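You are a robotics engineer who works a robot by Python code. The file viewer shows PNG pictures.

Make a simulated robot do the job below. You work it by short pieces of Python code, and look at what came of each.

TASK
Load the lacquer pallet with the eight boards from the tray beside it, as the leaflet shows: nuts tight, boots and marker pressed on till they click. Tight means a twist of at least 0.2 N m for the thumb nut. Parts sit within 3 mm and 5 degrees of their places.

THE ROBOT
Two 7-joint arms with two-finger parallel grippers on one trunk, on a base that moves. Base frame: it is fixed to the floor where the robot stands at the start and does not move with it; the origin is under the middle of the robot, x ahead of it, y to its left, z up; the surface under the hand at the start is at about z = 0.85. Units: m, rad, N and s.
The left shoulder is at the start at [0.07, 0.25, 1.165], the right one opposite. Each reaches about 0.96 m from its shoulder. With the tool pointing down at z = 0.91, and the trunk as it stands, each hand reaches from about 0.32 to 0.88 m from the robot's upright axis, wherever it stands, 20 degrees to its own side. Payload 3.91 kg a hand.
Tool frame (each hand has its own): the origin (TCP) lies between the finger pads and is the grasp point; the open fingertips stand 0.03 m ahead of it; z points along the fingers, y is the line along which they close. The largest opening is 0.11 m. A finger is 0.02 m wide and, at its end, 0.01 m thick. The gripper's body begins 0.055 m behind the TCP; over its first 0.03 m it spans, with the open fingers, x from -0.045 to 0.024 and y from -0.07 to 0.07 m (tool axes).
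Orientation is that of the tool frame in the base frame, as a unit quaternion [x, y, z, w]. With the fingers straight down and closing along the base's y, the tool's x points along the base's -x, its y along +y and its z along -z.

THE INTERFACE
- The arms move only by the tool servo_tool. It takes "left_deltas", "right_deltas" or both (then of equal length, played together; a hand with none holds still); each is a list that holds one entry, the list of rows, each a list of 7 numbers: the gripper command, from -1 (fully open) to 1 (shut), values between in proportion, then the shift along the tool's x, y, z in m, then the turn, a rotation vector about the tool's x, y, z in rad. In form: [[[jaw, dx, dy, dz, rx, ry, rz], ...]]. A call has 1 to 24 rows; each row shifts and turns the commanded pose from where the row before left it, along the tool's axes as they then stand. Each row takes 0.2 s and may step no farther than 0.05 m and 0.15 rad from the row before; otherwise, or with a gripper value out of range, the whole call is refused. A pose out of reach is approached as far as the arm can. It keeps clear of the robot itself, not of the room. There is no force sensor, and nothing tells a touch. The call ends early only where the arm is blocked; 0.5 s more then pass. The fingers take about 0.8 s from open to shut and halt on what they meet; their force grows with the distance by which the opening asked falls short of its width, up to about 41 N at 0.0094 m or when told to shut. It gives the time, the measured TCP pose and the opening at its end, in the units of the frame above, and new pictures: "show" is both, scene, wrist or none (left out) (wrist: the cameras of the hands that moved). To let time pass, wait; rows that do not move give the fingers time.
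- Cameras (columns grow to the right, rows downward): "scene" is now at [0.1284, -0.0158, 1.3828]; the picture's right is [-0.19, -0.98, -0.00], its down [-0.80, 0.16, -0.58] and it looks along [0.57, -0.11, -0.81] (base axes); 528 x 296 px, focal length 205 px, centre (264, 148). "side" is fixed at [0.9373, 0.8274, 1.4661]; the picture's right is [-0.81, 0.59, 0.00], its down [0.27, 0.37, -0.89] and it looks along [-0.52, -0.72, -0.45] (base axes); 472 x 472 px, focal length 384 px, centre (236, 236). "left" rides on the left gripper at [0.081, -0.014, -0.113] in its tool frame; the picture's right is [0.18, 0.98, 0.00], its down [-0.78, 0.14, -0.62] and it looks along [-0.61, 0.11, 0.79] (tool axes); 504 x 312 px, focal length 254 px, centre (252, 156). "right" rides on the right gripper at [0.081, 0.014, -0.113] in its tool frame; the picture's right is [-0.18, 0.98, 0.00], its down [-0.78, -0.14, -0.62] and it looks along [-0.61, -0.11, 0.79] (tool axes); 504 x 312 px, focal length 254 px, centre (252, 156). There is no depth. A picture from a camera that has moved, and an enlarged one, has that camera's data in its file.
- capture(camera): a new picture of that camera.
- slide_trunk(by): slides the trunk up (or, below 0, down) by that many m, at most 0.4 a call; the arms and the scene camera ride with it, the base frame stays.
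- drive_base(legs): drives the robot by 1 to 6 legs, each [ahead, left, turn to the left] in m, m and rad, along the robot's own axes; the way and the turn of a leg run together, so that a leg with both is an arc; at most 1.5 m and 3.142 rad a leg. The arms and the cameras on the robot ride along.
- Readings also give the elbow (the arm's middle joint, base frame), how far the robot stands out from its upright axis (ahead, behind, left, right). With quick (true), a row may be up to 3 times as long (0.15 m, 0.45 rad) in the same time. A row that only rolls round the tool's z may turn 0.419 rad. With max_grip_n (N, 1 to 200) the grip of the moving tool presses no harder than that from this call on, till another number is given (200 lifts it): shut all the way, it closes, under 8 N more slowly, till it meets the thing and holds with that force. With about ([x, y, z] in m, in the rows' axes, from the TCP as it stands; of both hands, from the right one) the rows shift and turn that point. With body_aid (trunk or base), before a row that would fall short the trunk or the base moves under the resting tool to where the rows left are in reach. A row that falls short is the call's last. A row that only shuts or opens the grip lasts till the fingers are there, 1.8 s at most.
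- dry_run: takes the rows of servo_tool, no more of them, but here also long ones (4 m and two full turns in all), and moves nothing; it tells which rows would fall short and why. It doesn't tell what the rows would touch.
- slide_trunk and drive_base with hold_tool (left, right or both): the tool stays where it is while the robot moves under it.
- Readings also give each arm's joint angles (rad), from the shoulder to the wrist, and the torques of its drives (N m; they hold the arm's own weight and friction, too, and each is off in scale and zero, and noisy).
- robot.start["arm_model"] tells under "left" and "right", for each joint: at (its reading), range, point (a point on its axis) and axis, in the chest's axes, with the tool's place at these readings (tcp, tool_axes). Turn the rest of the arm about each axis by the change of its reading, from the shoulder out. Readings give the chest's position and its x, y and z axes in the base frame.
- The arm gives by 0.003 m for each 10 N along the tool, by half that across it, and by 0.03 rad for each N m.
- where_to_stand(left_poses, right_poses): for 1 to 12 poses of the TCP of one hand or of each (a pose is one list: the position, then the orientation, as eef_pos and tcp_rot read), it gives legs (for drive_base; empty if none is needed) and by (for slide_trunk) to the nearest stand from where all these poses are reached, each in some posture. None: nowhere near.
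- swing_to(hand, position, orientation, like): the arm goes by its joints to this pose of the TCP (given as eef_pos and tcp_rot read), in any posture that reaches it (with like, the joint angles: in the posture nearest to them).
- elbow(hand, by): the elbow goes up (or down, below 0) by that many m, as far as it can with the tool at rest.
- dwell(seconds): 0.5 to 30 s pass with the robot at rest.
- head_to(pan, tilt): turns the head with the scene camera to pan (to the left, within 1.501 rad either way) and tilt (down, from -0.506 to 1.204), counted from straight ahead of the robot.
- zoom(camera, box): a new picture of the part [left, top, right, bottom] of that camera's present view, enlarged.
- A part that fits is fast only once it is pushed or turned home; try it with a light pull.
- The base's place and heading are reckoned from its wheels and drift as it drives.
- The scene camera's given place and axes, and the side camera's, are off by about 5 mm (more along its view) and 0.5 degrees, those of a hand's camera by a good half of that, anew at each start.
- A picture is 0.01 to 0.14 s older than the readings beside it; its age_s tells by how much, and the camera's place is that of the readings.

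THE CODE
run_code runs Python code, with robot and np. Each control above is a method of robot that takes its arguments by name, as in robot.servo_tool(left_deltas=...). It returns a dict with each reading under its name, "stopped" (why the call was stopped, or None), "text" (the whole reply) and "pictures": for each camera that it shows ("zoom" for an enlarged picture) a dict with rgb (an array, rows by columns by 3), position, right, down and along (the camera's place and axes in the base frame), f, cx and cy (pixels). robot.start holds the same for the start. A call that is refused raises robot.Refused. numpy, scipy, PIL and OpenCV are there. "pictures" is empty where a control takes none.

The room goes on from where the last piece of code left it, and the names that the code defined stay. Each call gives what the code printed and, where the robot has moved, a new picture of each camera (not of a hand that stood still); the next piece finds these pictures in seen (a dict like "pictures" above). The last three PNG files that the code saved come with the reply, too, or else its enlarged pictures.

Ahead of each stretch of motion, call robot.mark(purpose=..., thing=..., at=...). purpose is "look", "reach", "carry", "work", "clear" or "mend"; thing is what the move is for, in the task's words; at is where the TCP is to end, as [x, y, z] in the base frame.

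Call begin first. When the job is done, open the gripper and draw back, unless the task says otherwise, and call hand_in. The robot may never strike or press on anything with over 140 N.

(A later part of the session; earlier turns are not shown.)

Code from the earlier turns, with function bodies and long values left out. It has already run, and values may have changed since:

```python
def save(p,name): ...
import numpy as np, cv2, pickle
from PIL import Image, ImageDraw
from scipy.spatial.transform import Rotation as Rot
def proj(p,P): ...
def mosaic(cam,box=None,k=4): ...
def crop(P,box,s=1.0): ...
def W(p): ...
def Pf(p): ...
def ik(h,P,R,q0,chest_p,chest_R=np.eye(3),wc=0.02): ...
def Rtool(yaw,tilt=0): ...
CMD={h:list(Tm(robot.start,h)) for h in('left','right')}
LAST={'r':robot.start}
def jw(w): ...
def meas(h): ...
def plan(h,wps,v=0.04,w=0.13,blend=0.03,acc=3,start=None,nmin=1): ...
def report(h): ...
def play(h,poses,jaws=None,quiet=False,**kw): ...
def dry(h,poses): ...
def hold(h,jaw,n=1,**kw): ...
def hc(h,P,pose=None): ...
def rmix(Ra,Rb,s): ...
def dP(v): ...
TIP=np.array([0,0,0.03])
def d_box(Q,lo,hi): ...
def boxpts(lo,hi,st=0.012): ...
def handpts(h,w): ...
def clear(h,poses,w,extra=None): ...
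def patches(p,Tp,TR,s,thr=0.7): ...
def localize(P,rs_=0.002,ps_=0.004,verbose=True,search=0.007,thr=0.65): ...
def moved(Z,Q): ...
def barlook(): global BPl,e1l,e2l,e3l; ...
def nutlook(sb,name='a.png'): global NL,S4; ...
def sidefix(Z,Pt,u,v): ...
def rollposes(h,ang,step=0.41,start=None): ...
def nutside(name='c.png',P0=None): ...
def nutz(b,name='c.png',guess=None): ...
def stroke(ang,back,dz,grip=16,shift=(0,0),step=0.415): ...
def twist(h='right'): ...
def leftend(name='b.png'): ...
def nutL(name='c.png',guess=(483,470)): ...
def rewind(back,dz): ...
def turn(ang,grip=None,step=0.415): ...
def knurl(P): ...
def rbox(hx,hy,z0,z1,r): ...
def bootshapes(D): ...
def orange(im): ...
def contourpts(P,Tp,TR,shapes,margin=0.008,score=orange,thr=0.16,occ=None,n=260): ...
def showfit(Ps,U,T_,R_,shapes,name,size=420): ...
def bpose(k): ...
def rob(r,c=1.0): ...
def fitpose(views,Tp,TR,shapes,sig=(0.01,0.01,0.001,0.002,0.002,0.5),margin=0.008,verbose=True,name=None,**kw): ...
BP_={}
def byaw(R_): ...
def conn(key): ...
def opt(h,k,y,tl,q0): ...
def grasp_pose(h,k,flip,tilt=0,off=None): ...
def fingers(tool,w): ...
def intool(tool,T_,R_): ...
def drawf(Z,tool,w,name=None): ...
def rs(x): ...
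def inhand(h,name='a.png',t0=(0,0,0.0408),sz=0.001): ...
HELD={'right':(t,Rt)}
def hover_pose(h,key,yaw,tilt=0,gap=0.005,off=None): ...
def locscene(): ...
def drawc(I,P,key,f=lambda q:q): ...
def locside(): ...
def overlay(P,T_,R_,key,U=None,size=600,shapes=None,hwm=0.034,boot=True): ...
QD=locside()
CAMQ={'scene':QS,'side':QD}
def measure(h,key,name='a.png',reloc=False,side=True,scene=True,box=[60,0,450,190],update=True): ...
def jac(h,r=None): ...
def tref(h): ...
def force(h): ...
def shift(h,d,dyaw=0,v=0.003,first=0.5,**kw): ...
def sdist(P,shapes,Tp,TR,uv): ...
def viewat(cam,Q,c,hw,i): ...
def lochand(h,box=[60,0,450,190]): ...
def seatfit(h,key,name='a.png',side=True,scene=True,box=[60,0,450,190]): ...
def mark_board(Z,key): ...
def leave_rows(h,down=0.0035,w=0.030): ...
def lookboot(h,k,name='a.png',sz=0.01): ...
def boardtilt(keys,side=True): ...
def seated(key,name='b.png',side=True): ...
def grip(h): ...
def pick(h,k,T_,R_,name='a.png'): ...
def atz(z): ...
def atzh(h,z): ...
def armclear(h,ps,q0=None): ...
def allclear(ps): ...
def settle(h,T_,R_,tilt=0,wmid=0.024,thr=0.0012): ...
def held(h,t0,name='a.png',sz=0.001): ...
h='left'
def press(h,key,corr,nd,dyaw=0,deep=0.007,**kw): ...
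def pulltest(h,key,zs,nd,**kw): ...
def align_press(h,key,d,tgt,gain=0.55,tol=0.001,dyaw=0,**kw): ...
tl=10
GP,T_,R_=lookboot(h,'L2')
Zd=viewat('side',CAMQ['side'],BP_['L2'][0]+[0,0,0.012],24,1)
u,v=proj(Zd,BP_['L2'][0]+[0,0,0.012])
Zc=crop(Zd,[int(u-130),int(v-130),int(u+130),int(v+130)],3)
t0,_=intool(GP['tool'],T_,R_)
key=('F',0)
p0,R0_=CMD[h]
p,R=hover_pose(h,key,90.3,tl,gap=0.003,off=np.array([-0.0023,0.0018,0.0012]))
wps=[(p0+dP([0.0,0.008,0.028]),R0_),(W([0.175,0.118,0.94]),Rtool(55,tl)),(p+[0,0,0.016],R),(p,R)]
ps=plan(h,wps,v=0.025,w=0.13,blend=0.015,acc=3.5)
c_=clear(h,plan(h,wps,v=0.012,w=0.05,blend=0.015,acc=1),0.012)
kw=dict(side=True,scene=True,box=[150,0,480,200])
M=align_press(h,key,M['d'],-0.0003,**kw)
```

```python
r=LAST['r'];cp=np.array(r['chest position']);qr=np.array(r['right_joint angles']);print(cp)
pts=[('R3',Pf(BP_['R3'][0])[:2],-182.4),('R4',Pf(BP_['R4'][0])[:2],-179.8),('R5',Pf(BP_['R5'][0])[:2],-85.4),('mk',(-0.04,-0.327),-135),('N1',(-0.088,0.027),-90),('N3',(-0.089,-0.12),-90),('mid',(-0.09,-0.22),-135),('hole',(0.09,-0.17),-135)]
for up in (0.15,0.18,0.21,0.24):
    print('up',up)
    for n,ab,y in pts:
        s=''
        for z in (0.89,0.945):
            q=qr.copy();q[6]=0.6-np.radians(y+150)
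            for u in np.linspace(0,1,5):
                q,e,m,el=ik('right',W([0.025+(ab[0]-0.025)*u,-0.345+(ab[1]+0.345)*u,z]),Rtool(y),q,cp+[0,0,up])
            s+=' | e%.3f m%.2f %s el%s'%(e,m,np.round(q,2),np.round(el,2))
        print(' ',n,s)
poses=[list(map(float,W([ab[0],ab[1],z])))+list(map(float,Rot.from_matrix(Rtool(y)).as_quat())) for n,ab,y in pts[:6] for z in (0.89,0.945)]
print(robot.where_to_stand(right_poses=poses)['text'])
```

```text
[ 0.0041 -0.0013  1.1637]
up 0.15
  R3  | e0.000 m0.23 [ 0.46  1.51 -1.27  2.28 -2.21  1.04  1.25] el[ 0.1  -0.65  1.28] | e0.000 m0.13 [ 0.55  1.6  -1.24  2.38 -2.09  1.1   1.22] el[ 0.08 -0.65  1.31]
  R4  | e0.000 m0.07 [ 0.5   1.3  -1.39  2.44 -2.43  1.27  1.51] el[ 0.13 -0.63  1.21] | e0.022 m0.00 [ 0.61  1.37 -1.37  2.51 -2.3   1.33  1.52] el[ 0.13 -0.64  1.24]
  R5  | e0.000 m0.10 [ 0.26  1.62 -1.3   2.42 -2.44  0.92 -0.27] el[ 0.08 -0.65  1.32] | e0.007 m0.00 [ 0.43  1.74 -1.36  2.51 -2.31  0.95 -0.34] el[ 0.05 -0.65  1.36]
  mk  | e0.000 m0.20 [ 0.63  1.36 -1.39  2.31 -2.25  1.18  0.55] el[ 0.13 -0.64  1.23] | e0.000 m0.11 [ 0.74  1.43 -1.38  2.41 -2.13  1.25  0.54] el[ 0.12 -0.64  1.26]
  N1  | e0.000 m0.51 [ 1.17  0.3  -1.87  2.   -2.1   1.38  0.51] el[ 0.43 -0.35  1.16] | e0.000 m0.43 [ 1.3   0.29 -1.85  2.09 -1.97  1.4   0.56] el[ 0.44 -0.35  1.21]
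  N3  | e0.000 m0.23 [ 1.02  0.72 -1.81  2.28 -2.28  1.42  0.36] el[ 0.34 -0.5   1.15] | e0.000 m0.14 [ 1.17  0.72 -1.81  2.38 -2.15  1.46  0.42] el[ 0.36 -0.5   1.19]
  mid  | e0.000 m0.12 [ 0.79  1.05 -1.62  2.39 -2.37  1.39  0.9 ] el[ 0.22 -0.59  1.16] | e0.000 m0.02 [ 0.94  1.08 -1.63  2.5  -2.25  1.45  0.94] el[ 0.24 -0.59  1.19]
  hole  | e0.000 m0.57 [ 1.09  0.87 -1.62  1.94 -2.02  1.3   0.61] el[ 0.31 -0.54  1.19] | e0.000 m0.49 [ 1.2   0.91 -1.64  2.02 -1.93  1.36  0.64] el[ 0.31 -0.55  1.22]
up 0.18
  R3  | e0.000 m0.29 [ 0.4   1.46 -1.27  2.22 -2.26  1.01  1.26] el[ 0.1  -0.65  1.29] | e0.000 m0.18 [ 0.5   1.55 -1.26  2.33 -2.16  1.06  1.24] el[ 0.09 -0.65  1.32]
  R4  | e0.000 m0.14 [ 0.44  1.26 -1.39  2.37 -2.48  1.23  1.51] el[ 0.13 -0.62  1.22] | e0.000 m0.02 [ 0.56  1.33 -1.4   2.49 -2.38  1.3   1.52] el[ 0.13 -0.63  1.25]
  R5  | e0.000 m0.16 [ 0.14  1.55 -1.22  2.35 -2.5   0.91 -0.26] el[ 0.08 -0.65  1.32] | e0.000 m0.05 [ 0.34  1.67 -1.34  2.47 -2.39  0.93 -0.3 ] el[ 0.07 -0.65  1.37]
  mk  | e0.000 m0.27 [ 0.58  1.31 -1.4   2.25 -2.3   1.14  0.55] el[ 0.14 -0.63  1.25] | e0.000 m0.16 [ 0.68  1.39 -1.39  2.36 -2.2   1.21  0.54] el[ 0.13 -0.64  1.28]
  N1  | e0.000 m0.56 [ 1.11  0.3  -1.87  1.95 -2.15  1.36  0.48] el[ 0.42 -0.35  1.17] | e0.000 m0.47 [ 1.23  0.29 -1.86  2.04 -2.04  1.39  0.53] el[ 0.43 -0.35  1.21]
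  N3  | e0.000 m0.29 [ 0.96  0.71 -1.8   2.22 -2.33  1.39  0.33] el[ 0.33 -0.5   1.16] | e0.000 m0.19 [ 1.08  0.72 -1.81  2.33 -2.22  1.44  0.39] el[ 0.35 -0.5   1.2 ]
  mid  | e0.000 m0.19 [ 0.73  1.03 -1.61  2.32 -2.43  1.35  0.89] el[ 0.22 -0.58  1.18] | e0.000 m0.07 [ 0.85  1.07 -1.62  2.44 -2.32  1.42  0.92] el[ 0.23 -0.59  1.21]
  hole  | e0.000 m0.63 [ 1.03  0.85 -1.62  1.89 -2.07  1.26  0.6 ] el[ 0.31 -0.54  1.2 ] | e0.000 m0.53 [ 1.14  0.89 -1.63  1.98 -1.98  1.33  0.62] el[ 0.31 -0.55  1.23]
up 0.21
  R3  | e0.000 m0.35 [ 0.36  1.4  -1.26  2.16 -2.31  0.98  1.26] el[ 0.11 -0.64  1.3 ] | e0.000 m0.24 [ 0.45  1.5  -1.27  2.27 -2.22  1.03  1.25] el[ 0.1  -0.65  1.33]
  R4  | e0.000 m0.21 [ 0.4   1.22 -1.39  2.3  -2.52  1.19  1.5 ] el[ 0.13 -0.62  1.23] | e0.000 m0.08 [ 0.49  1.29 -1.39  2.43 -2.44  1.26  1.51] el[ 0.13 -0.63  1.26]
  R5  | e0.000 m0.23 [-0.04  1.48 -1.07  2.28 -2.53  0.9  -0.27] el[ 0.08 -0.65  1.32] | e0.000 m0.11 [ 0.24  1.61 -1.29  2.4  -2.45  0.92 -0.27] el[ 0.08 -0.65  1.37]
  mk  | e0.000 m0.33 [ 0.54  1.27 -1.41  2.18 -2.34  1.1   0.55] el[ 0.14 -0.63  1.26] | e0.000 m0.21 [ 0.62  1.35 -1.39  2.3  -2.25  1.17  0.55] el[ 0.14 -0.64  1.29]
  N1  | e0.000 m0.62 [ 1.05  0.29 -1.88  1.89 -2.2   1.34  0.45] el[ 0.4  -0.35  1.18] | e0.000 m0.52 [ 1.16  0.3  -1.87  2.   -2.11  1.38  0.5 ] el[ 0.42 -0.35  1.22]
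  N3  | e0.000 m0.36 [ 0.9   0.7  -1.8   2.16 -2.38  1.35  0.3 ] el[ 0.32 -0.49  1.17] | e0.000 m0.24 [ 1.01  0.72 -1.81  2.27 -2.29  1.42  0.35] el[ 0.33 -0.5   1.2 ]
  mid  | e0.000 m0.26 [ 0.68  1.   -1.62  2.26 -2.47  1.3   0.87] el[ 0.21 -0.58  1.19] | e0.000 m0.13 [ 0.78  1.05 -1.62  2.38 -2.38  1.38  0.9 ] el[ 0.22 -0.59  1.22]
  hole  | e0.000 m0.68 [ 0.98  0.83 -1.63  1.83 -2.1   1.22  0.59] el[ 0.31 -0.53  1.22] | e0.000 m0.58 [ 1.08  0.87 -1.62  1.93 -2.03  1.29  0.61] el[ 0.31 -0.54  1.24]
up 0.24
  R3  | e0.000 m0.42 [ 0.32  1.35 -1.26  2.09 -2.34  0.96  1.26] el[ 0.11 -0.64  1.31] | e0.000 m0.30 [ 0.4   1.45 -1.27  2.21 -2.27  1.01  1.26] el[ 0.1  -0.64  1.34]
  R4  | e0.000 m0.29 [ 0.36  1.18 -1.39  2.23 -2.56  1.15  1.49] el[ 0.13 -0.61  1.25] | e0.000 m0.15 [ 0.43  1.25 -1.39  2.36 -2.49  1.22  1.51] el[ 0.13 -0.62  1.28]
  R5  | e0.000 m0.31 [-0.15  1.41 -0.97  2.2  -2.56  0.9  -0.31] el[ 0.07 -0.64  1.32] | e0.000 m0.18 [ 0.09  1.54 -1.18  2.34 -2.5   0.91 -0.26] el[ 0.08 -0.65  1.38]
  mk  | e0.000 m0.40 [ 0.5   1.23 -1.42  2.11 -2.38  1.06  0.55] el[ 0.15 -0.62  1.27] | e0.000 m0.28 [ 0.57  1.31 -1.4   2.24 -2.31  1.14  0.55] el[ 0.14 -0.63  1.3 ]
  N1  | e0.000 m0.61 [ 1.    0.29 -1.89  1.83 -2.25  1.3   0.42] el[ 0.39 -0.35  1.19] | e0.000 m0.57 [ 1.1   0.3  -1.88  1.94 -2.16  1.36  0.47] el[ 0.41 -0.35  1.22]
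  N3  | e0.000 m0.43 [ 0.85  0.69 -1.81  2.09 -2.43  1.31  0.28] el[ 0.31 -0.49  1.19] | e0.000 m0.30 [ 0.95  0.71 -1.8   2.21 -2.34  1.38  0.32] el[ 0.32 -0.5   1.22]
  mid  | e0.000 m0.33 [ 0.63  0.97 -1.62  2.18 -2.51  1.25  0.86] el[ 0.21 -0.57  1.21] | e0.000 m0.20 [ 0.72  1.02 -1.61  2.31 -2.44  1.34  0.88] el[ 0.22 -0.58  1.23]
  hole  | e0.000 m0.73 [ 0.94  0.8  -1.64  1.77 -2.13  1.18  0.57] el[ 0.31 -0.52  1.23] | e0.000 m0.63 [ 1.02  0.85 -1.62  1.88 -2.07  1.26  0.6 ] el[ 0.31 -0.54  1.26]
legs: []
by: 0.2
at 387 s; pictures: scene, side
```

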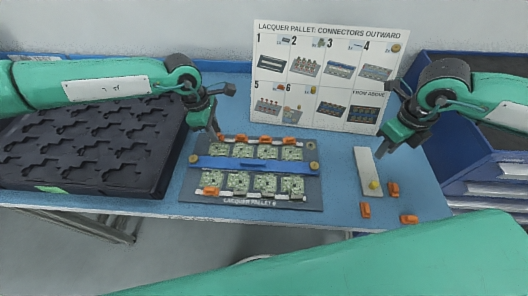

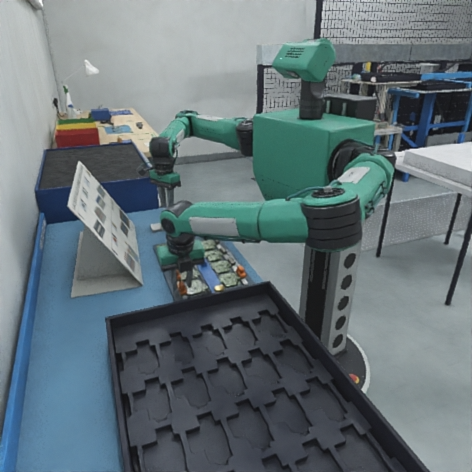

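```python
h='left';p0,R0_=CMD[h];pk=W([0.05,0.32,1.01])
ps=plan(h,[(p0+dP([0,0.003,0.05]),R0_),(pk,Rtool(75,0))],v=0.035,blend=0.035,acc=3)
print(len(ps),clear(h,ps,0.028),dry(h,ps)[:100])
robot.mark(purpose='clear',thing='boot',at=[float(x) for x in pk])
play(h,ps,jw(0.028),max_grip_n=200)
CAMQ['scene']=locscene();CAMQ['side']=locside()
MKs=viewat('scene',CAMQ['scene'],W([-0.04,-0.327,0.872]),20,0);MKd=viewat('side',CAMQ['side'],W([-0.04,-0.327,0.872]),16,1)
HOs=viewat('scene',CAMQ['scene'],W([0.09,-0.17,0.859]),16,0);HOd=viewat('side',CAMQ['side'],W([0.09,-0.17,0.859]),16,1)
I3=np.eye(3)
Image.fromarray(np.vstack([np.hstack([overlay(x,W([-0.04,-0.327,0.868]),I3,None,size=500,boot=False,hwm=0.028) for x in (MKs,MKd)]),np.hstack([overlay(x,W([0.09,-0.17,0.855]),I3,None,size=500,boot=False,hwm=0.028) for x in (HOs,HOd)])])).save('a.png')
Z=robot.zoom(camera='scene',box=[280,84,322,126])['pictures']['zoom'];save(crop(Z,[0,0,Z['rgb'].shape[1],Z['rgb'].shape[0]],2),'b.png')
```

```text
10 [108. 621.  33.] every row is in reach
t389.3 left tcp(P) [  48.7  322.7 1010. ] err(P,mm) [-1.34  2.67  0.  ] rot [-0.0028  0.0028  0.0033] w 0.0277 q [ 1.84  0.88 -1.82  1.86 -1.42  1.48 -1.14] 
 loc: boards 8 n 182 rms 0.13 shift [ 0.55 -0.99 -0.44] rot [0.0019 0.0002 0.0011] 
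 loc: boards 8 n 86 rms 0.16 shift [ 0.85  0.5  -1.26] rot [-0.0009 -0.0003 -0.0007]
at 389 s; pictures: scene, left, side, a.png, b.png
```

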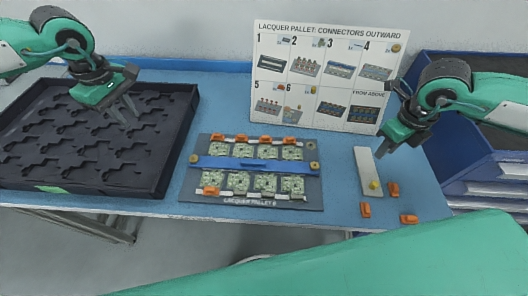

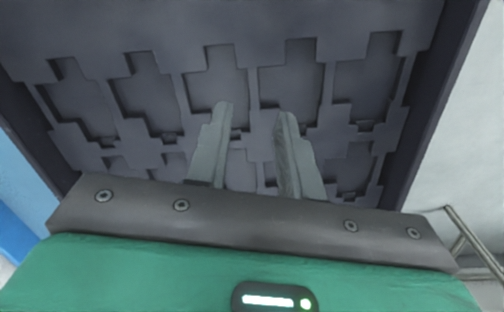

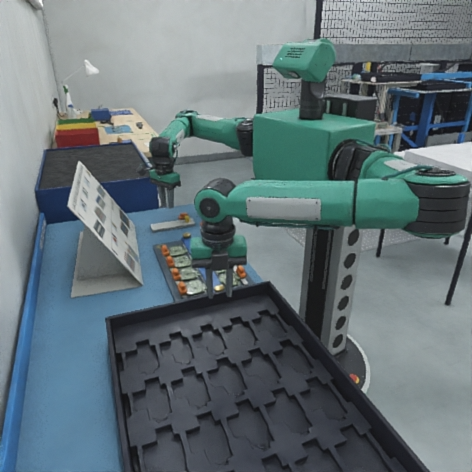

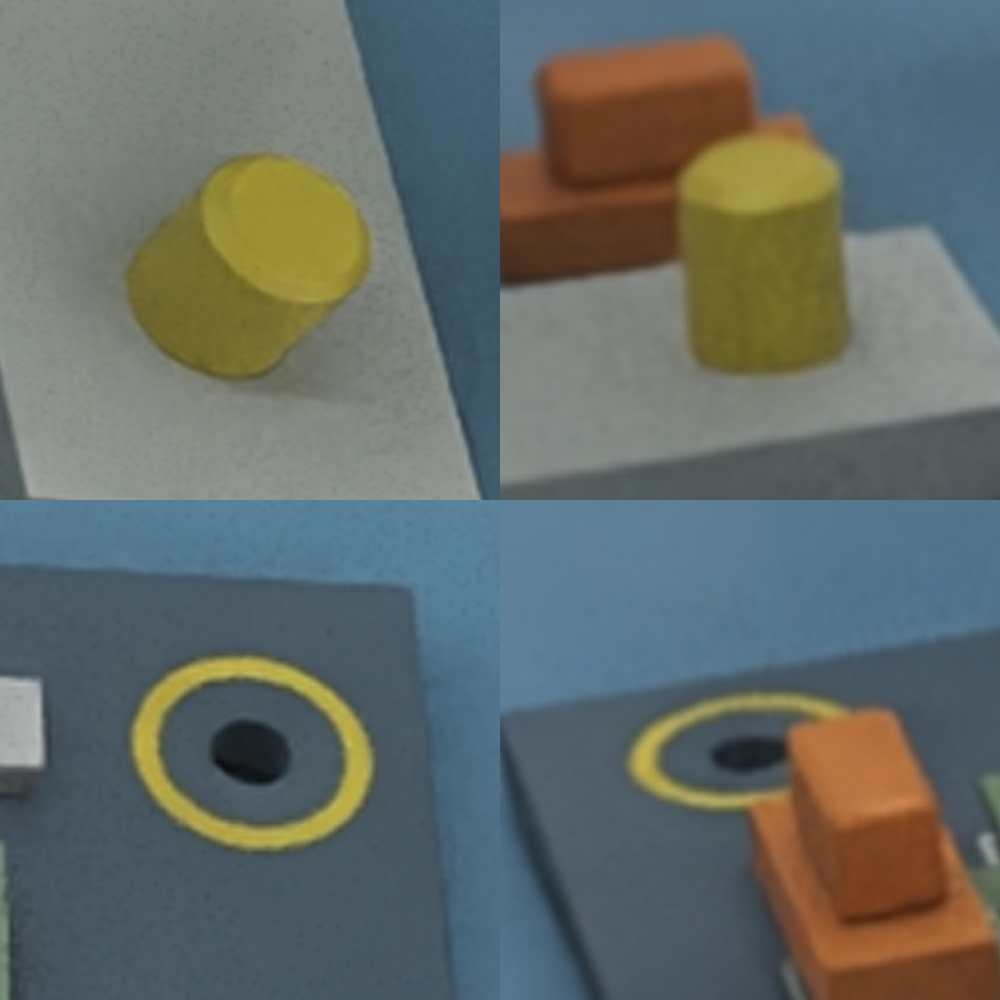

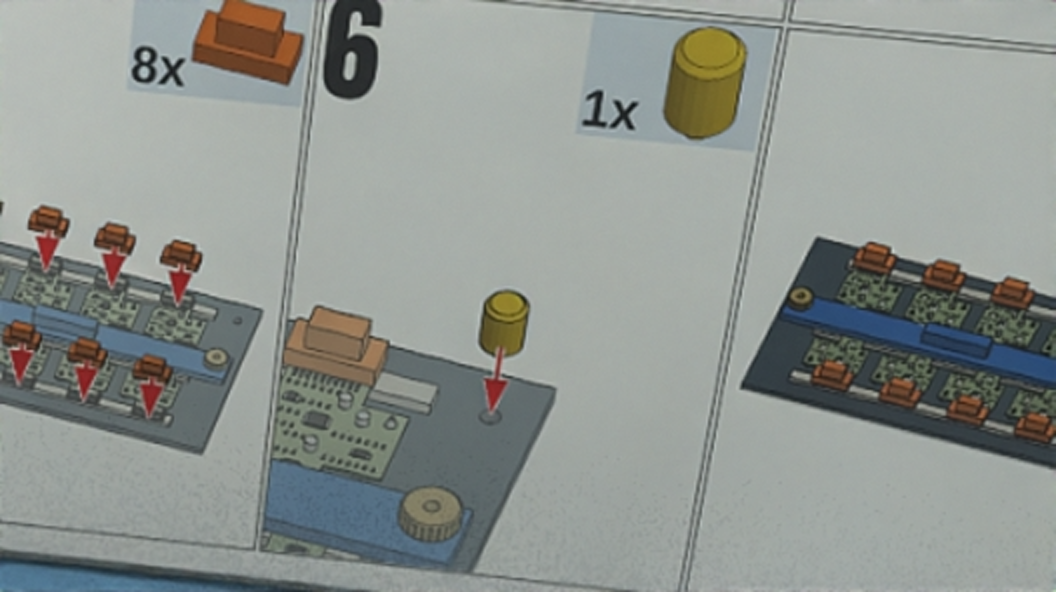

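```python
CAMQ['side']=QD
h='right'
robot.mark(purpose='reach',thing='boot',at=[float(x) for x in CMD[h][0]])
report('right')
r=robot.slide_trunk(by=0.21,hold_tool='right');LAST['r']=r;print(r['text'])
CMD['left'][0]=CMD['left'][0]+[0,0,0.21]
report('right');report('left')
```

```text
t389.3 right tcp(P) [  25.6 -345.2  957.1] err(P,mm) [ 0.58 -0.17  2.1 ] rot [ 0.0008 -0.0018  0.0056] w 0.0297 q [ 1.29  1.52 -1.34  2.39 -1.62  1.54  0.59] 
time: 393.2
left_eef_pos: [0.5641, 0.2555, 1.2194]
left_tcp_rot: [-0.498, 0.867, -0.002, -0.001]
left_grip_width: 0.0277
left_joint angles: [1.854, 0.88, -1.834, 1.866, -1.412, 1.473, -1.143]
left_joint torques: [12.32, -2.98, 6.54, -1.21, -0.03, -0.09, -0.07]
left_elbow: [0.3296, 0.5445, 1.4432]
right_eef_pos: [0.3678, -0.3823, 0.957]
right_tcp_rot: [0.991, 0.133, 0.001, 0.0]
right_grip_width: 0.0297
right_joint angles: [1.023, 1.363, -1.688, 2.183, -2.082, 1.122, 0.679]
right_joint torques: [9.86, 9.51, 6.0, 4.39, 0.05, -0.16, 0.27]
right_elbow: [0.157, -0.6378, 1.3174]
trunk travel left (down, up): [-0.81, 0.13]
robot x, y, heading: [0.0015, -0.0012, 0.0]
stands out: [0.624, 0.29, 0.625, 0.712]
chest position: [0.0036, -0.0009, 1.3716]
chest axes: [[1.0, 0.0, -0.0031], [0.0, 1.0, 0.0005], [0.0031, -0.0005, 1.0]]
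head pan, tilt: [-0.194, 0.948]
t393.2 right tcp(P) [  25.2 -345.   957. ] err(P,mm) [0.21 0.05 2.  ] rot [ 0.0008 -0.0018  0.0056] w 0.0297 q [ 1.02  1.36 -1.69  2.18 -2.08  1.12  0.68] 
t393.2 left tcp(P) [  49.4  321.9 1219.4] err(P,mm) [-0.62  1.93 -0.6 ] rot [-0.0042 -0.0014 -0.0039] w 0.0277 q [ 1.85  0.88 -1.83  1.87 -1.41  1.47 -1.14]
at 393 s; pictures: scene, left, side
```

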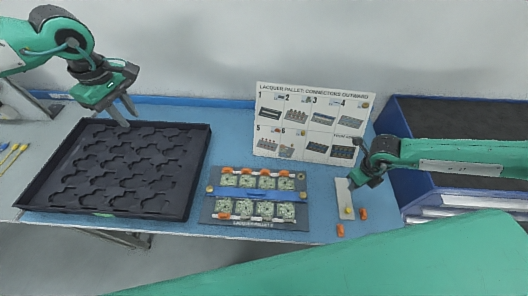

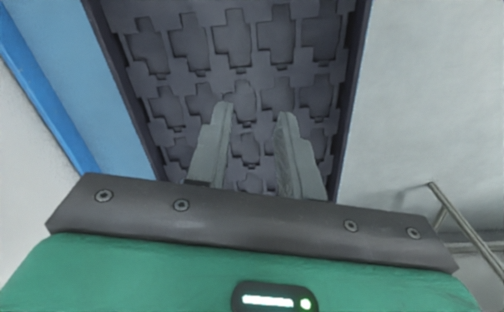

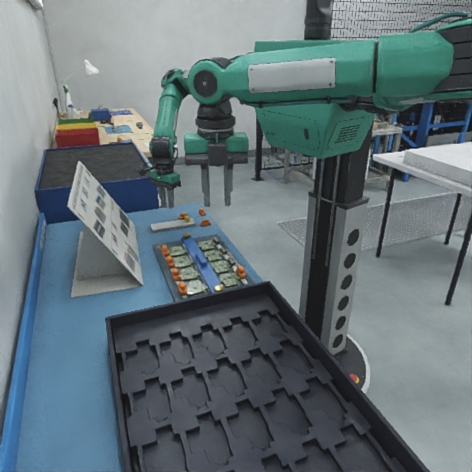

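```python
SBOX=[185,155,325,240]
CAMQ['scene']=locscene();CAMQ['side']=locside()
p0,R0_=CMD[h];p,R=grasp_pose(h,'R3',-180,0,off=np.array([-0.001,0.0003,0.0015]))
wps=[(p+[0,0,0.042],R),(p,R)]
ps=plan(h,wps,v=0.02,w=0.13,blend=0.02,acc=3)
print(np.array([np.round(Pf(x[0]+x[1]@TIP)*1000) for x in ps]),dry(h,ps)[:100])
robot.mark(purpose='reach',thing='boot',at=[float(x) for x in p])
play(h,ps,jw(0.030),max_grip_n=200)
GP,T_,R_=lookboot(h,'R3');d,dy=settle(h,T_,R_)
```

```text
loc: boards 8 n 182 rms 0.14 shift [ 0.35 -1.51 -0.24] rot [ 0.0018 -0.0003  0.001 ] 
 loc: boards 8 n 156 rms 0.15 shift [-0.04  0.97 -3.02] rot [-0.0024 -0.0006 -0.0001] 
[[  21. -347.  924.]
 [  13. -353.  921.]
 [  -1. -361.  916.]
 [ -16. -370.  910.]
 [ -31. -380.  904.]
 [ -41. -386.  889.]
 [ -42. -386.  872.]
 [ -42. -386.  862.]
 [ -42. -386.  859.]] every row is in reach
t395.3 right tcp(P) [ -42.7 -387.4  890.7] err(P,mm) [-0.9  -1.17  1.8 ] rot [-0.0002  0.002   0.0037] w 0.0297 q [ 0.8   1.42 -1.74  2.17 -2.31  0.92  1.32] 
 boot in tool [-0.83 -0.13 40.91] yaw 0.1 cmd-frame z 848.0 read tip above shoulder 2.3
 settle [-0.83  0.17 -0.11] dyaw -0.1
at 395 s; pictures: scene, right, side, a.png
```

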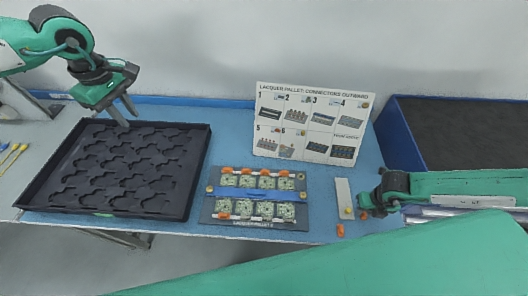

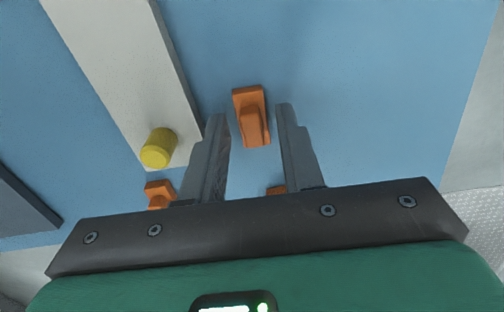

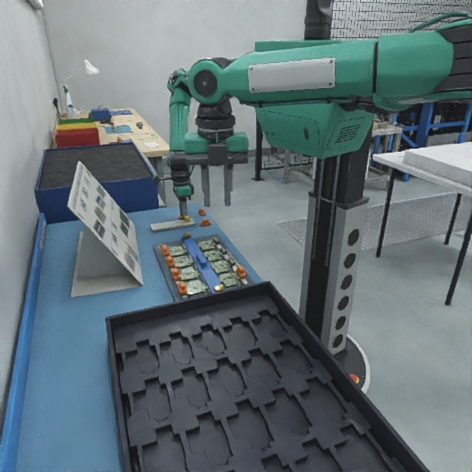

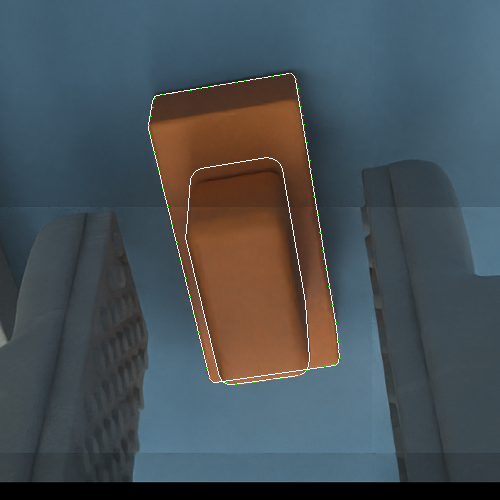

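```python
MKh=hc(h,mosaic(h,[120,110,200,185],k=6))
t0,_=intool(GP['tool'],T_,R_);t0[1]=0
hold(h,1.0,max_grip_n=200,quiet=True);held(h,t0-[0,0,0.0003],'b.png',sz=0.0005)
assert 0.0098<LAST['r']['right_grip_width']<0.0125
key=('N',1);p0,R0_=CMD[h]
p,R=hover_pose(h,key,-90.3,0,gap=0.0035,off=np.array([-0.003,0.001,0.0012]))
wps=[(p0+[0,0,0.06],R0_),(W([-0.06,-0.2,0.948]),rmix(R0_,R,0.5)),(p+[0,0,0.02],R),(p,R)]
ps=plan(h,wps,v=0.036,w=0.13,blend=0.02,acc=3.5)
B=np.array([Pf(x[0]+x[1]@HELD[h][0]) for x in ps]);print(np.round(B*1000))
print(len(ps),armclear(h,ps)[0].min(0),dry(h,ps)[:100])
robot.mark(purpose='carry',thing='boot',at=[float(x) for x in p])
play(h,ps);tref(h)
kw=dict(side=True,scene=False,box=[150,0,480,215])
M=measure(h,key,**kw)
```

```text
fit: n [267] inl 1.00 med 0.03 pos [ -42.57 -386.05  848.47] yaw -2.3 tilt [-0.  0.]
 w 10.4 held [-0.99 -0.1  40.43] yaw -0.0 up [ 0.005 -0.002 -1.   ]
[[ -43. -386.  855.]
 [ -43. -386.  873.]
 [ -43. -384.  899.]
 [ -46. -357.  908.]
 [ -49. -328.  908.]
 [ -51. -299.  908.]
 [ -54. -270.  908.]
 [ -57. -240.  908.]
 [ -60. -211.  908.]
 [ -63. -178.  907.]
 [ -67. -143.  905.]
 [ -71. -109.  904.]
 [ -74.  -74.  902.]
 [ -78.  -39.  901.]
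 [ -82.   -4.  899.]
 [ -84.   20.  895.]
 [ -85.   26.  883.]
 [ -85.   26.  878.]]
18 [254. 225.   0.  18.] every row is in reach
t400.8 right tcp(P) [-85.6  26.2 920.6] err(P,mm) [-0.77 -1.23  2.27] rot [-0.004  -0.002   0.0048] w 0.0104 q [ 1.06  0.32 -1.82  1.96 -2.19  1.42  0.45] 
 tool true [-86.63  27.46 919.17] true-cmd [-1.76  0.03  0.84] true-read [-0.98  1.26 -1.43]
 by held pose boot-conn (a,b,z) [ 1.24 -1.15  3.15] dyaw 0.12 up [-0.002  0.009]
 fit [269, 235] boot-conn (a,b,z) [ 1.25 -1.32  2.58] dyaw 0.23 up [-0.004  0.016]
 in tool [-1.16 -0.09 41.  ] was [-0.99 -0.1  40.43]
at 401 s; pictures: scene, right, side, b.png, a.png
```

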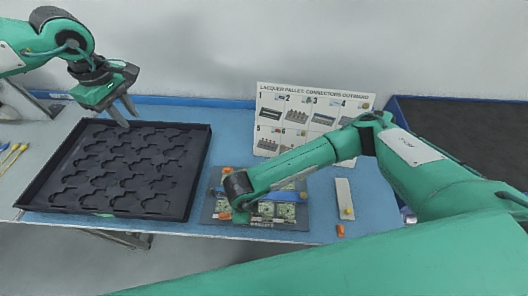

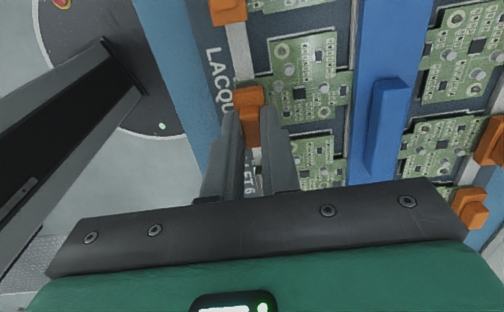

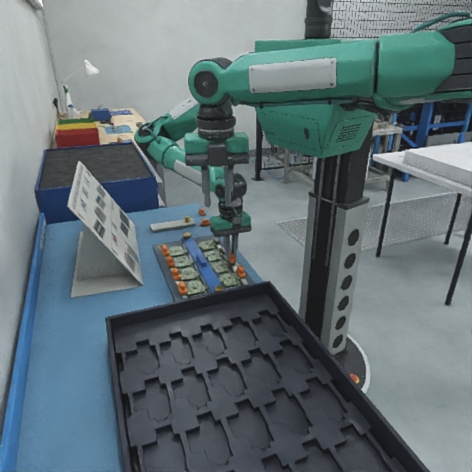

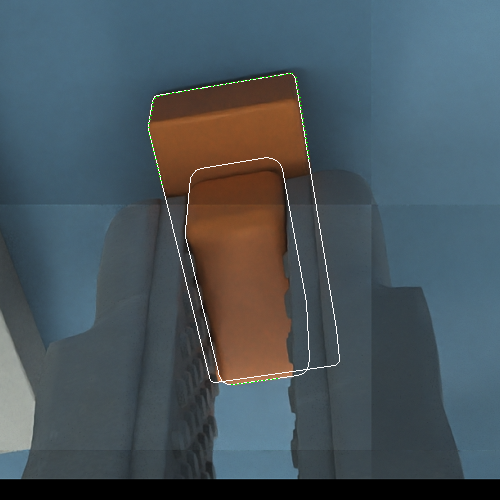

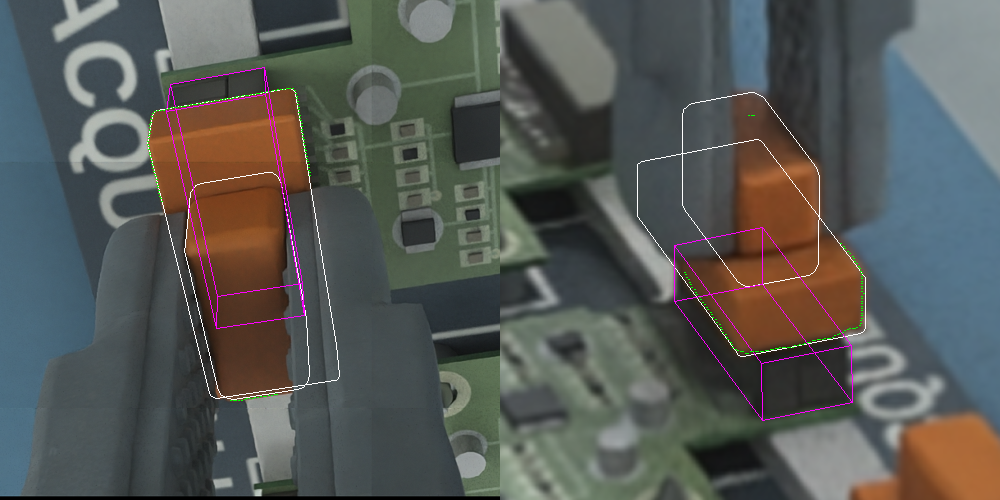

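```python
M=align_press(h,key,M['d'],0.0001,gain=0.65,**kw)
```

```text
t401.4 right tcp(P) [-87.4  26.6 917.8] err(P,mm) [-1.71 -1.8   0.95] rot [-0.004  -0.002   0.0048] w 0.0104 q [ 1.06  0.31 -1.82  1.96 -2.19  1.42  0.45] 
 tool true [-88.02  28.64 918.07] true-cmd [-2.34  0.29  1.22] true-read [-0.63  2.09  0.27]
 by held pose boot-conn (a,b,z) [-0.11 -0.16  1.48] dyaw 0.23 up [-0.005  0.017]
 fit [269, 236] boot-conn (a,b,z) [-0.04 -0.1   1.7 ] dyaw 0.60 up [-0.008  0.02 ]
 in tool [-1.1  -0.02 40.78] was [-1.16 -0.09 41.  ]
 force on tool (a,b,z) [ 0.  -0.9  0.6] dtau [-0.2   0.37  0.37  0.12 -0.06 -0.3   0.  ]
 force on tool (a,b,z) [-0.7 -2.9 16.8] dtau [-3.89  1.55 -3.6  -4.03 -0.21 -0.67 -0.06]
 tool true [-87.96  28.31 909.83] true-cmd [-2.3  -0.16  7.55] true-read [-0.62  2.36 -0.87]
 by held pose boot-conn (a,b,z) [-0.09 -0.28 -6.77] dyaw 0.18 up [-0.004  0.012]
 fit [269, 233] boot-conn (a,b,z) [-0.11 -0.24 -6.45] dyaw 0.23 up [-0.007  0.019]
 in tool [-1.12 -0.1  40.68] was [-1.16 -0.09 41.  ]
 force on tool (a,b,z) [-2.  -2.  -1.1] dtau [ 1.8  -0.35  1.45 -0.9  -0.48 -0.24  0.  ]
 tool true [-87.81  28.37 909.89] true-cmd [-2.15 -0.1   0.28] true-read [-0.64  2.28 -0.91]
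 boot-conn [-0.15 -0.23 -6.56] dyaw 0.2 up [-0.002  0.006] in tool [-1.05 -0.15 40.85]
t405.6 right tcp(P) [-88.5  27.5 909.2] err(P,mm) [-2.82 -0.97  0.79] rot [-0.004  -0.002   0.0032] w 0.0278 q [ 1.05  0.3  -1.84  1.94 -2.2   1.4   0.45] 
 tool true [-87.24  29.35 908.92] true-cmd [-1.59  0.88  0.51] true-read [ 1.24  1.85 -0.28]
 boot-conn [-0.26 -0.26 -6.7 ] dyaw 0.0 up [0.002 0.002] in tool [-1.95 -0.98 40.03]
RESULT -0.006698558110373787
at 406 s; pictures: scene, right, side, b.png, a.png
```

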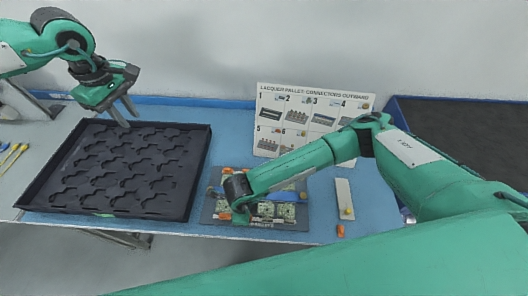

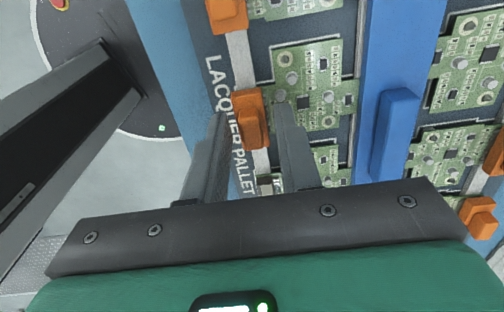

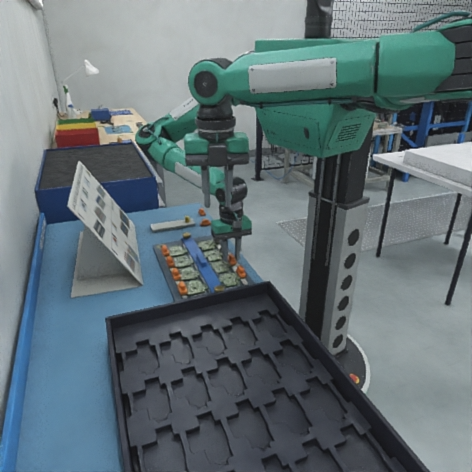

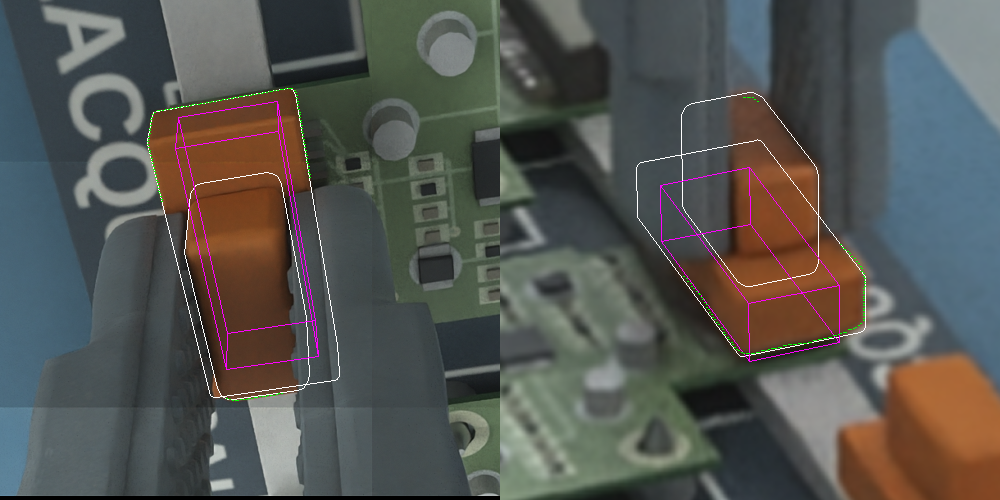

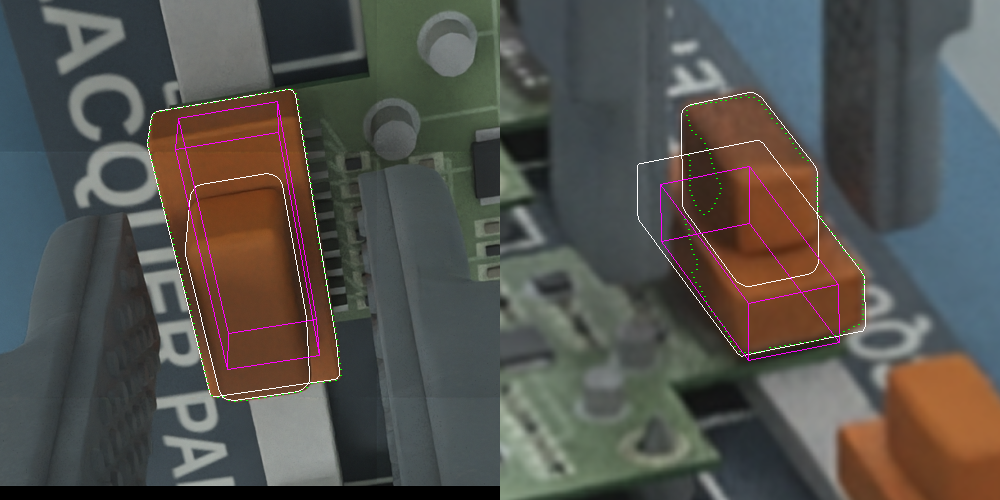

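```python
p0,R0_=CMD[h];p,R=grasp_pose(h,'R4',-180,0,off=np.array([-0.001,0.0003,0.0012]))
wps=[(p0+[0,0,0.032],R0_),(W([-0.092,-0.17,0.938]),rmix(R0_,R,0.65)),(p+[0,0,0.042],R),(p,R)]
ps=plan(h,wps,v=0.034,w=0.135,blend=0.018,acc=3.5)
print(np.array([np.round(Pf(x[0]+x[1]@TIP)*1000) for x in ps]),armclear(h,ps)[0].min(0));t_=dry(h,ps);print(t_[:300]);assert t_.startswith('every row')
robot.mark(purpose='reach',thing='boot',at=[float(x) for x in p])
play(h,ps,jw(0.030),max_grip_n=200)
GP,T_,R_=lookboot(h,'R4');d,dy=settle(h,T_,R_)
```

```text
[[ -86.   28.  885.]
 [ -86.   27.  901.]
 [ -86.   10.  910.]
 [ -87.  -16.  910.]
 [ -88.  -41.  910.]
 [ -89.  -67.  909.]
 [ -90.  -92.  909.]
 [ -90. -118.  909.]
 [ -91. -143.  908.]
 [ -92. -170.  908.]
 [ -95. -199.  906.]
 [ -97. -230.  905.]
 [-100. -260.  903.]
 [-103. -291.  899.]
 [-104. -298.  878.]
 [-104. -298.  864.]
 [-104. -298.  859.]] [254. 250.   0.  12.]
every row is in reach
t409.9 right tcp(P) [-102.4 -298.2  891.3] err(P,mm) [ 1.28 -0.4   2.1 ] rot [-0.0005  0.004   0.0084] w 0.0297 q [ 0.7   1.23 -1.73  2.31 -2.53  1.13  1.59] 
 boot in tool [-1.62 -0.33 41.59] yaw 0.5 cmd-frame z 847.6 read tip above shoulder 2.9
 settle [-1.64  0.28 -0.79] dyaw -0.5
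at 410 s; pictures: scene, right, side, a.png
```

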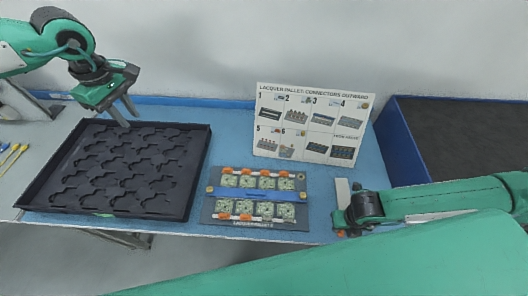

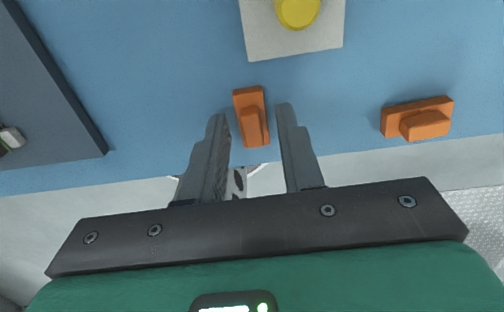

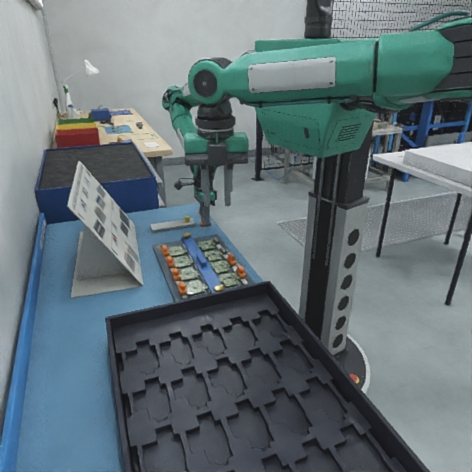

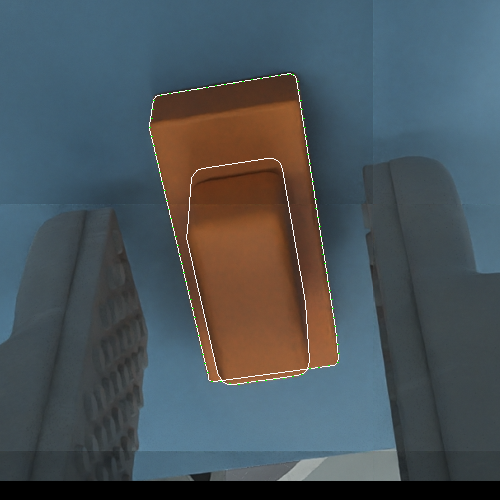

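```python
t0,_=intool(GP['tool'],T_,R_);t0[1]=0
hold(h,1.0,max_grip_n=200,quiet=True);held(h,t0-[0,0,0.0001],'b.png',sz=0.0005)
assert 0.0098<LAST['r']['right_grip_width']<0.0125
key=('N',2);p0,R0_=CMD[h]
p,R=hover_pose(h,key,-90.4,0,gap=0.0035,off=np.array([-0.0016,0.0001,0.001]))
wps=[(p0+[0,0,0.046],R0_),(W([-0.094,-0.19,0.939]),rmix(R0_,R,0.5)),(p+[0,0,0.016],R),(p,R)]
ps=plan(h,wps,v=0.03,w=0.135,blend=0.016,acc=3.5)
B=np.array([Pf(x[0]+x[1]@HELD[h][0]) for x in ps]);print(np.round(B*1000))
t_=dry(h,ps);print(len(ps),t_[:300]);assert t_.startswith('every row')
robot.mark(purpose='carry',thing='boot',at=[float(x) for x in p])
play(h,ps);tref(h)
M=measure(h,key,**kw)
```

```text
fit: n [274] inl 1.00 med 0.03 pos [-104.37 -297.88  848.02] yaw 0.2 tilt [-0.001  0.001]
 w 10.5 held [-0.61 -0.13 41.18] yaw 0.0 up [-0.003  0.003 -1.   ]
[[-104. -298.  854.]
 [-104. -298.  868.]
 [-104. -295.  890.]
 [-102. -278.  895.]
 [-101. -260.  895.]
 [ -99. -242.  896.]
 [ -98. -224.  897.]
 [ -96. -207.  897.]
 [ -94. -188.  898.]
 [ -93. -164.  897.]
 [ -92. -141.  897.]
 [ -90. -117.  896.]
 [ -89.  -93.  895.]
 [ -88.  -69.  895.]
 [ -87.  -52.  892.]
 [ -86.  -47.  882.]
 [ -86.  -47.  878.]]
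17 every row is in reach
t415.0 right tcp(P) [-87.2 -46.5 919.7] err(P,mm) [-0.95 -0.48  0.42] rot [ 0.0044 -0.0009  0.0076] w 0.0105 q [ 1.04  0.5  -1.85  2.11 -2.26  1.4   0.44] 
 tool true [-87.78 -44.46 920.33] true-cmd [-1.48  1.57  1.05] true-read [-0.54  2.05  0.63]
 by held pose boot-conn (a,b,z) [-0.08  1.6   3.55] dyaw -0.22 up [ 0.008 -0.007]
 fit [276, 241] boot-conn (a,b,z) [-0.13  1.16  2.35] dyaw -0.15 up [ 0.003 -0.   ]
 in tool [-1.05 -0.17 42.38] was [-0.61 -0.13 41.18]
at 415 s; pictures: scene, right, side, b.png, a.png
```

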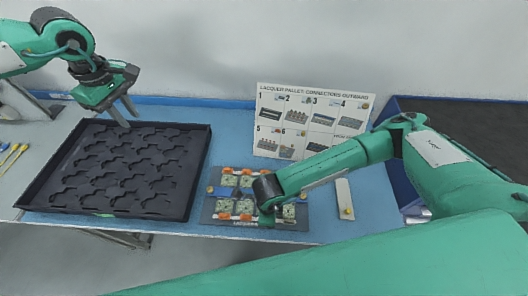

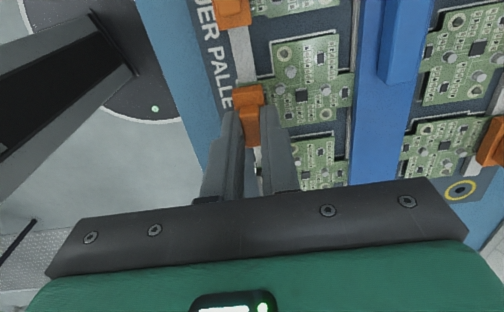

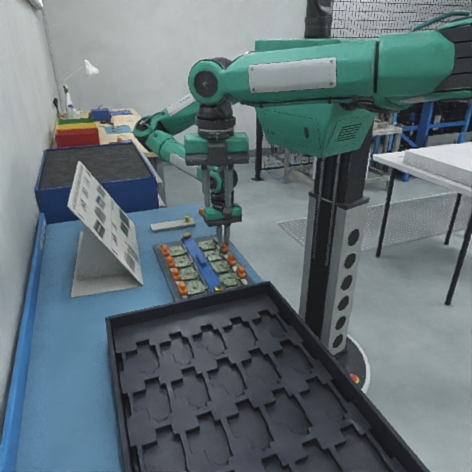

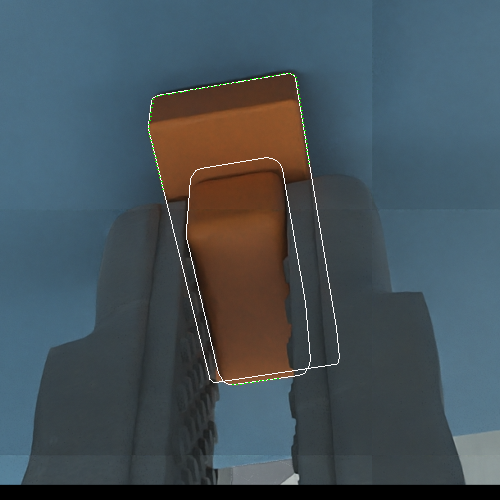

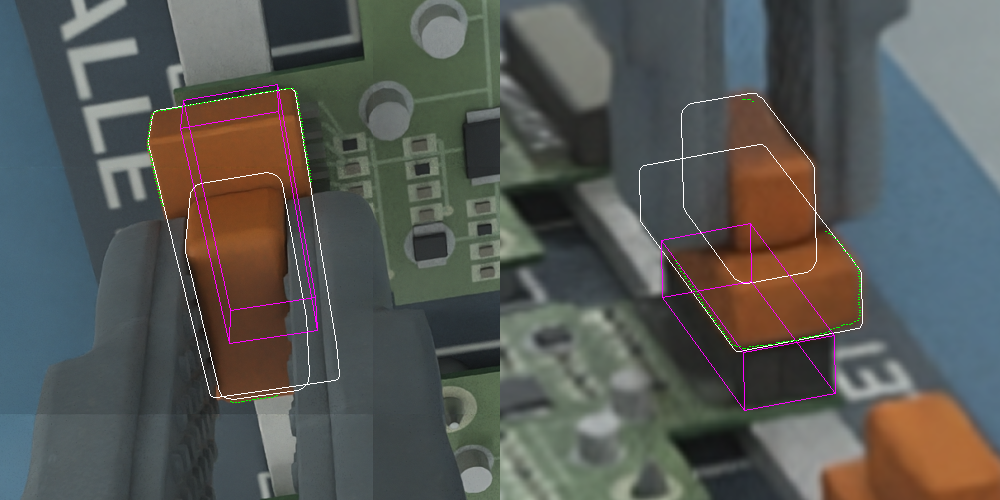

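```python
HELD[h]=(np.array([-0.00078,-0.00015,0.0416]),HELD[h][1])
M=align_press(h,key,np.array([-0.0001,0.0014,0.003]),0.0,gain=0.65,**kw)
```

```text
t415.7 right tcp(P) [-88.3 -46.9 918.2] err(P,mm) [-2.05  0.05  0.82] rot [ 0.0016 -0.0012  0.0076] w 0.0105 q [ 1.04  0.5  -1.85  2.11 -2.27  1.39  0.43] 
 tool true [-87.98 -46.16 917.98] true-cmd [-1.75  0.78  0.6 ] true-read [ 0.3   0.73 -0.22]
 by held pose boot-conn (a,b,z) [-0.31 -0.29  0.78] dyaw -0.14 up [0.003 0.   ]
 fit [276, 234] boot-conn (a,b,z) [-0.2  -0.2   0.98] dyaw 0.17 up [-0.001  0.002]
 in tool [-0.69 -0.04 41.4 ] was [-0.78 -0.15 41.6 ]
 force on tool (a,b,z) [ 0.8 -0.2 -0.2] dtau [-0.22 -0.72 -0.1   0.13  0.19 -0.07  0.04]
 force on tool (a,b,z) [-1.1 -1.9 13.2] dtau [-2.36  0.8  -2.81 -3.5  -0.29 -0.36 -0.03]
 tool true [-87.84 -45.6  911.29] true-cmd [-1.73  1.22  7.79] true-read [0.81 2.22 0.69]
 by held pose boot-conn (a,b,z) [-0.2   0.11 -5.91] dyaw -0.13 up [0.004 0.004]
 fit [276, 253] boot-conn (a,b,z) [-0.19 -0.14 -6.49] dyaw 0.11 up [-0.002  0.008]
 in tool [-1.04 -0.13 42.18] was [-0.78 -0.15 41.6 ]
 force on tool (a,b,z) [ 0.2  1.8 -6.8] dtau [ 1.87 -0.06  1.03  1.15  0.32  0.33  0.03]
 tool true [-87.69 -45.55 912.09] true-cmd [-1.58  1.27  0.4 ] true-read [-0.06  2.61 -0.01]
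 boot-conn [-0.12 -0.06 -5.63] dyaw 0.1 up [0.001 0.003] in tool [-0.96 -0.21 42.12]
t420.0 right tcp(P) [-87.9 -48.3 912.6] err(P,mm) [-1.78 -1.52  2.12] rot [0.0012 0.0016 0.0076] w 0.0281 q [ 1.03  0.5  -1.85  2.1  -2.27  1.39  0.43] 
 tool true [-87.93 -45.88 912.75] true-cmd [-1.82  0.94  2.27] true-read [-0.04  2.46  0.15]
 boot-conn [-0.34 -0.24 -6.27] dyaw -0.2 up [0.009 0.014] in tool [-0.83 -0.08 43.42]
RESULT -0.0062667431610986535
at 420 s; pictures: scene, right, side, b.png, a.png
```

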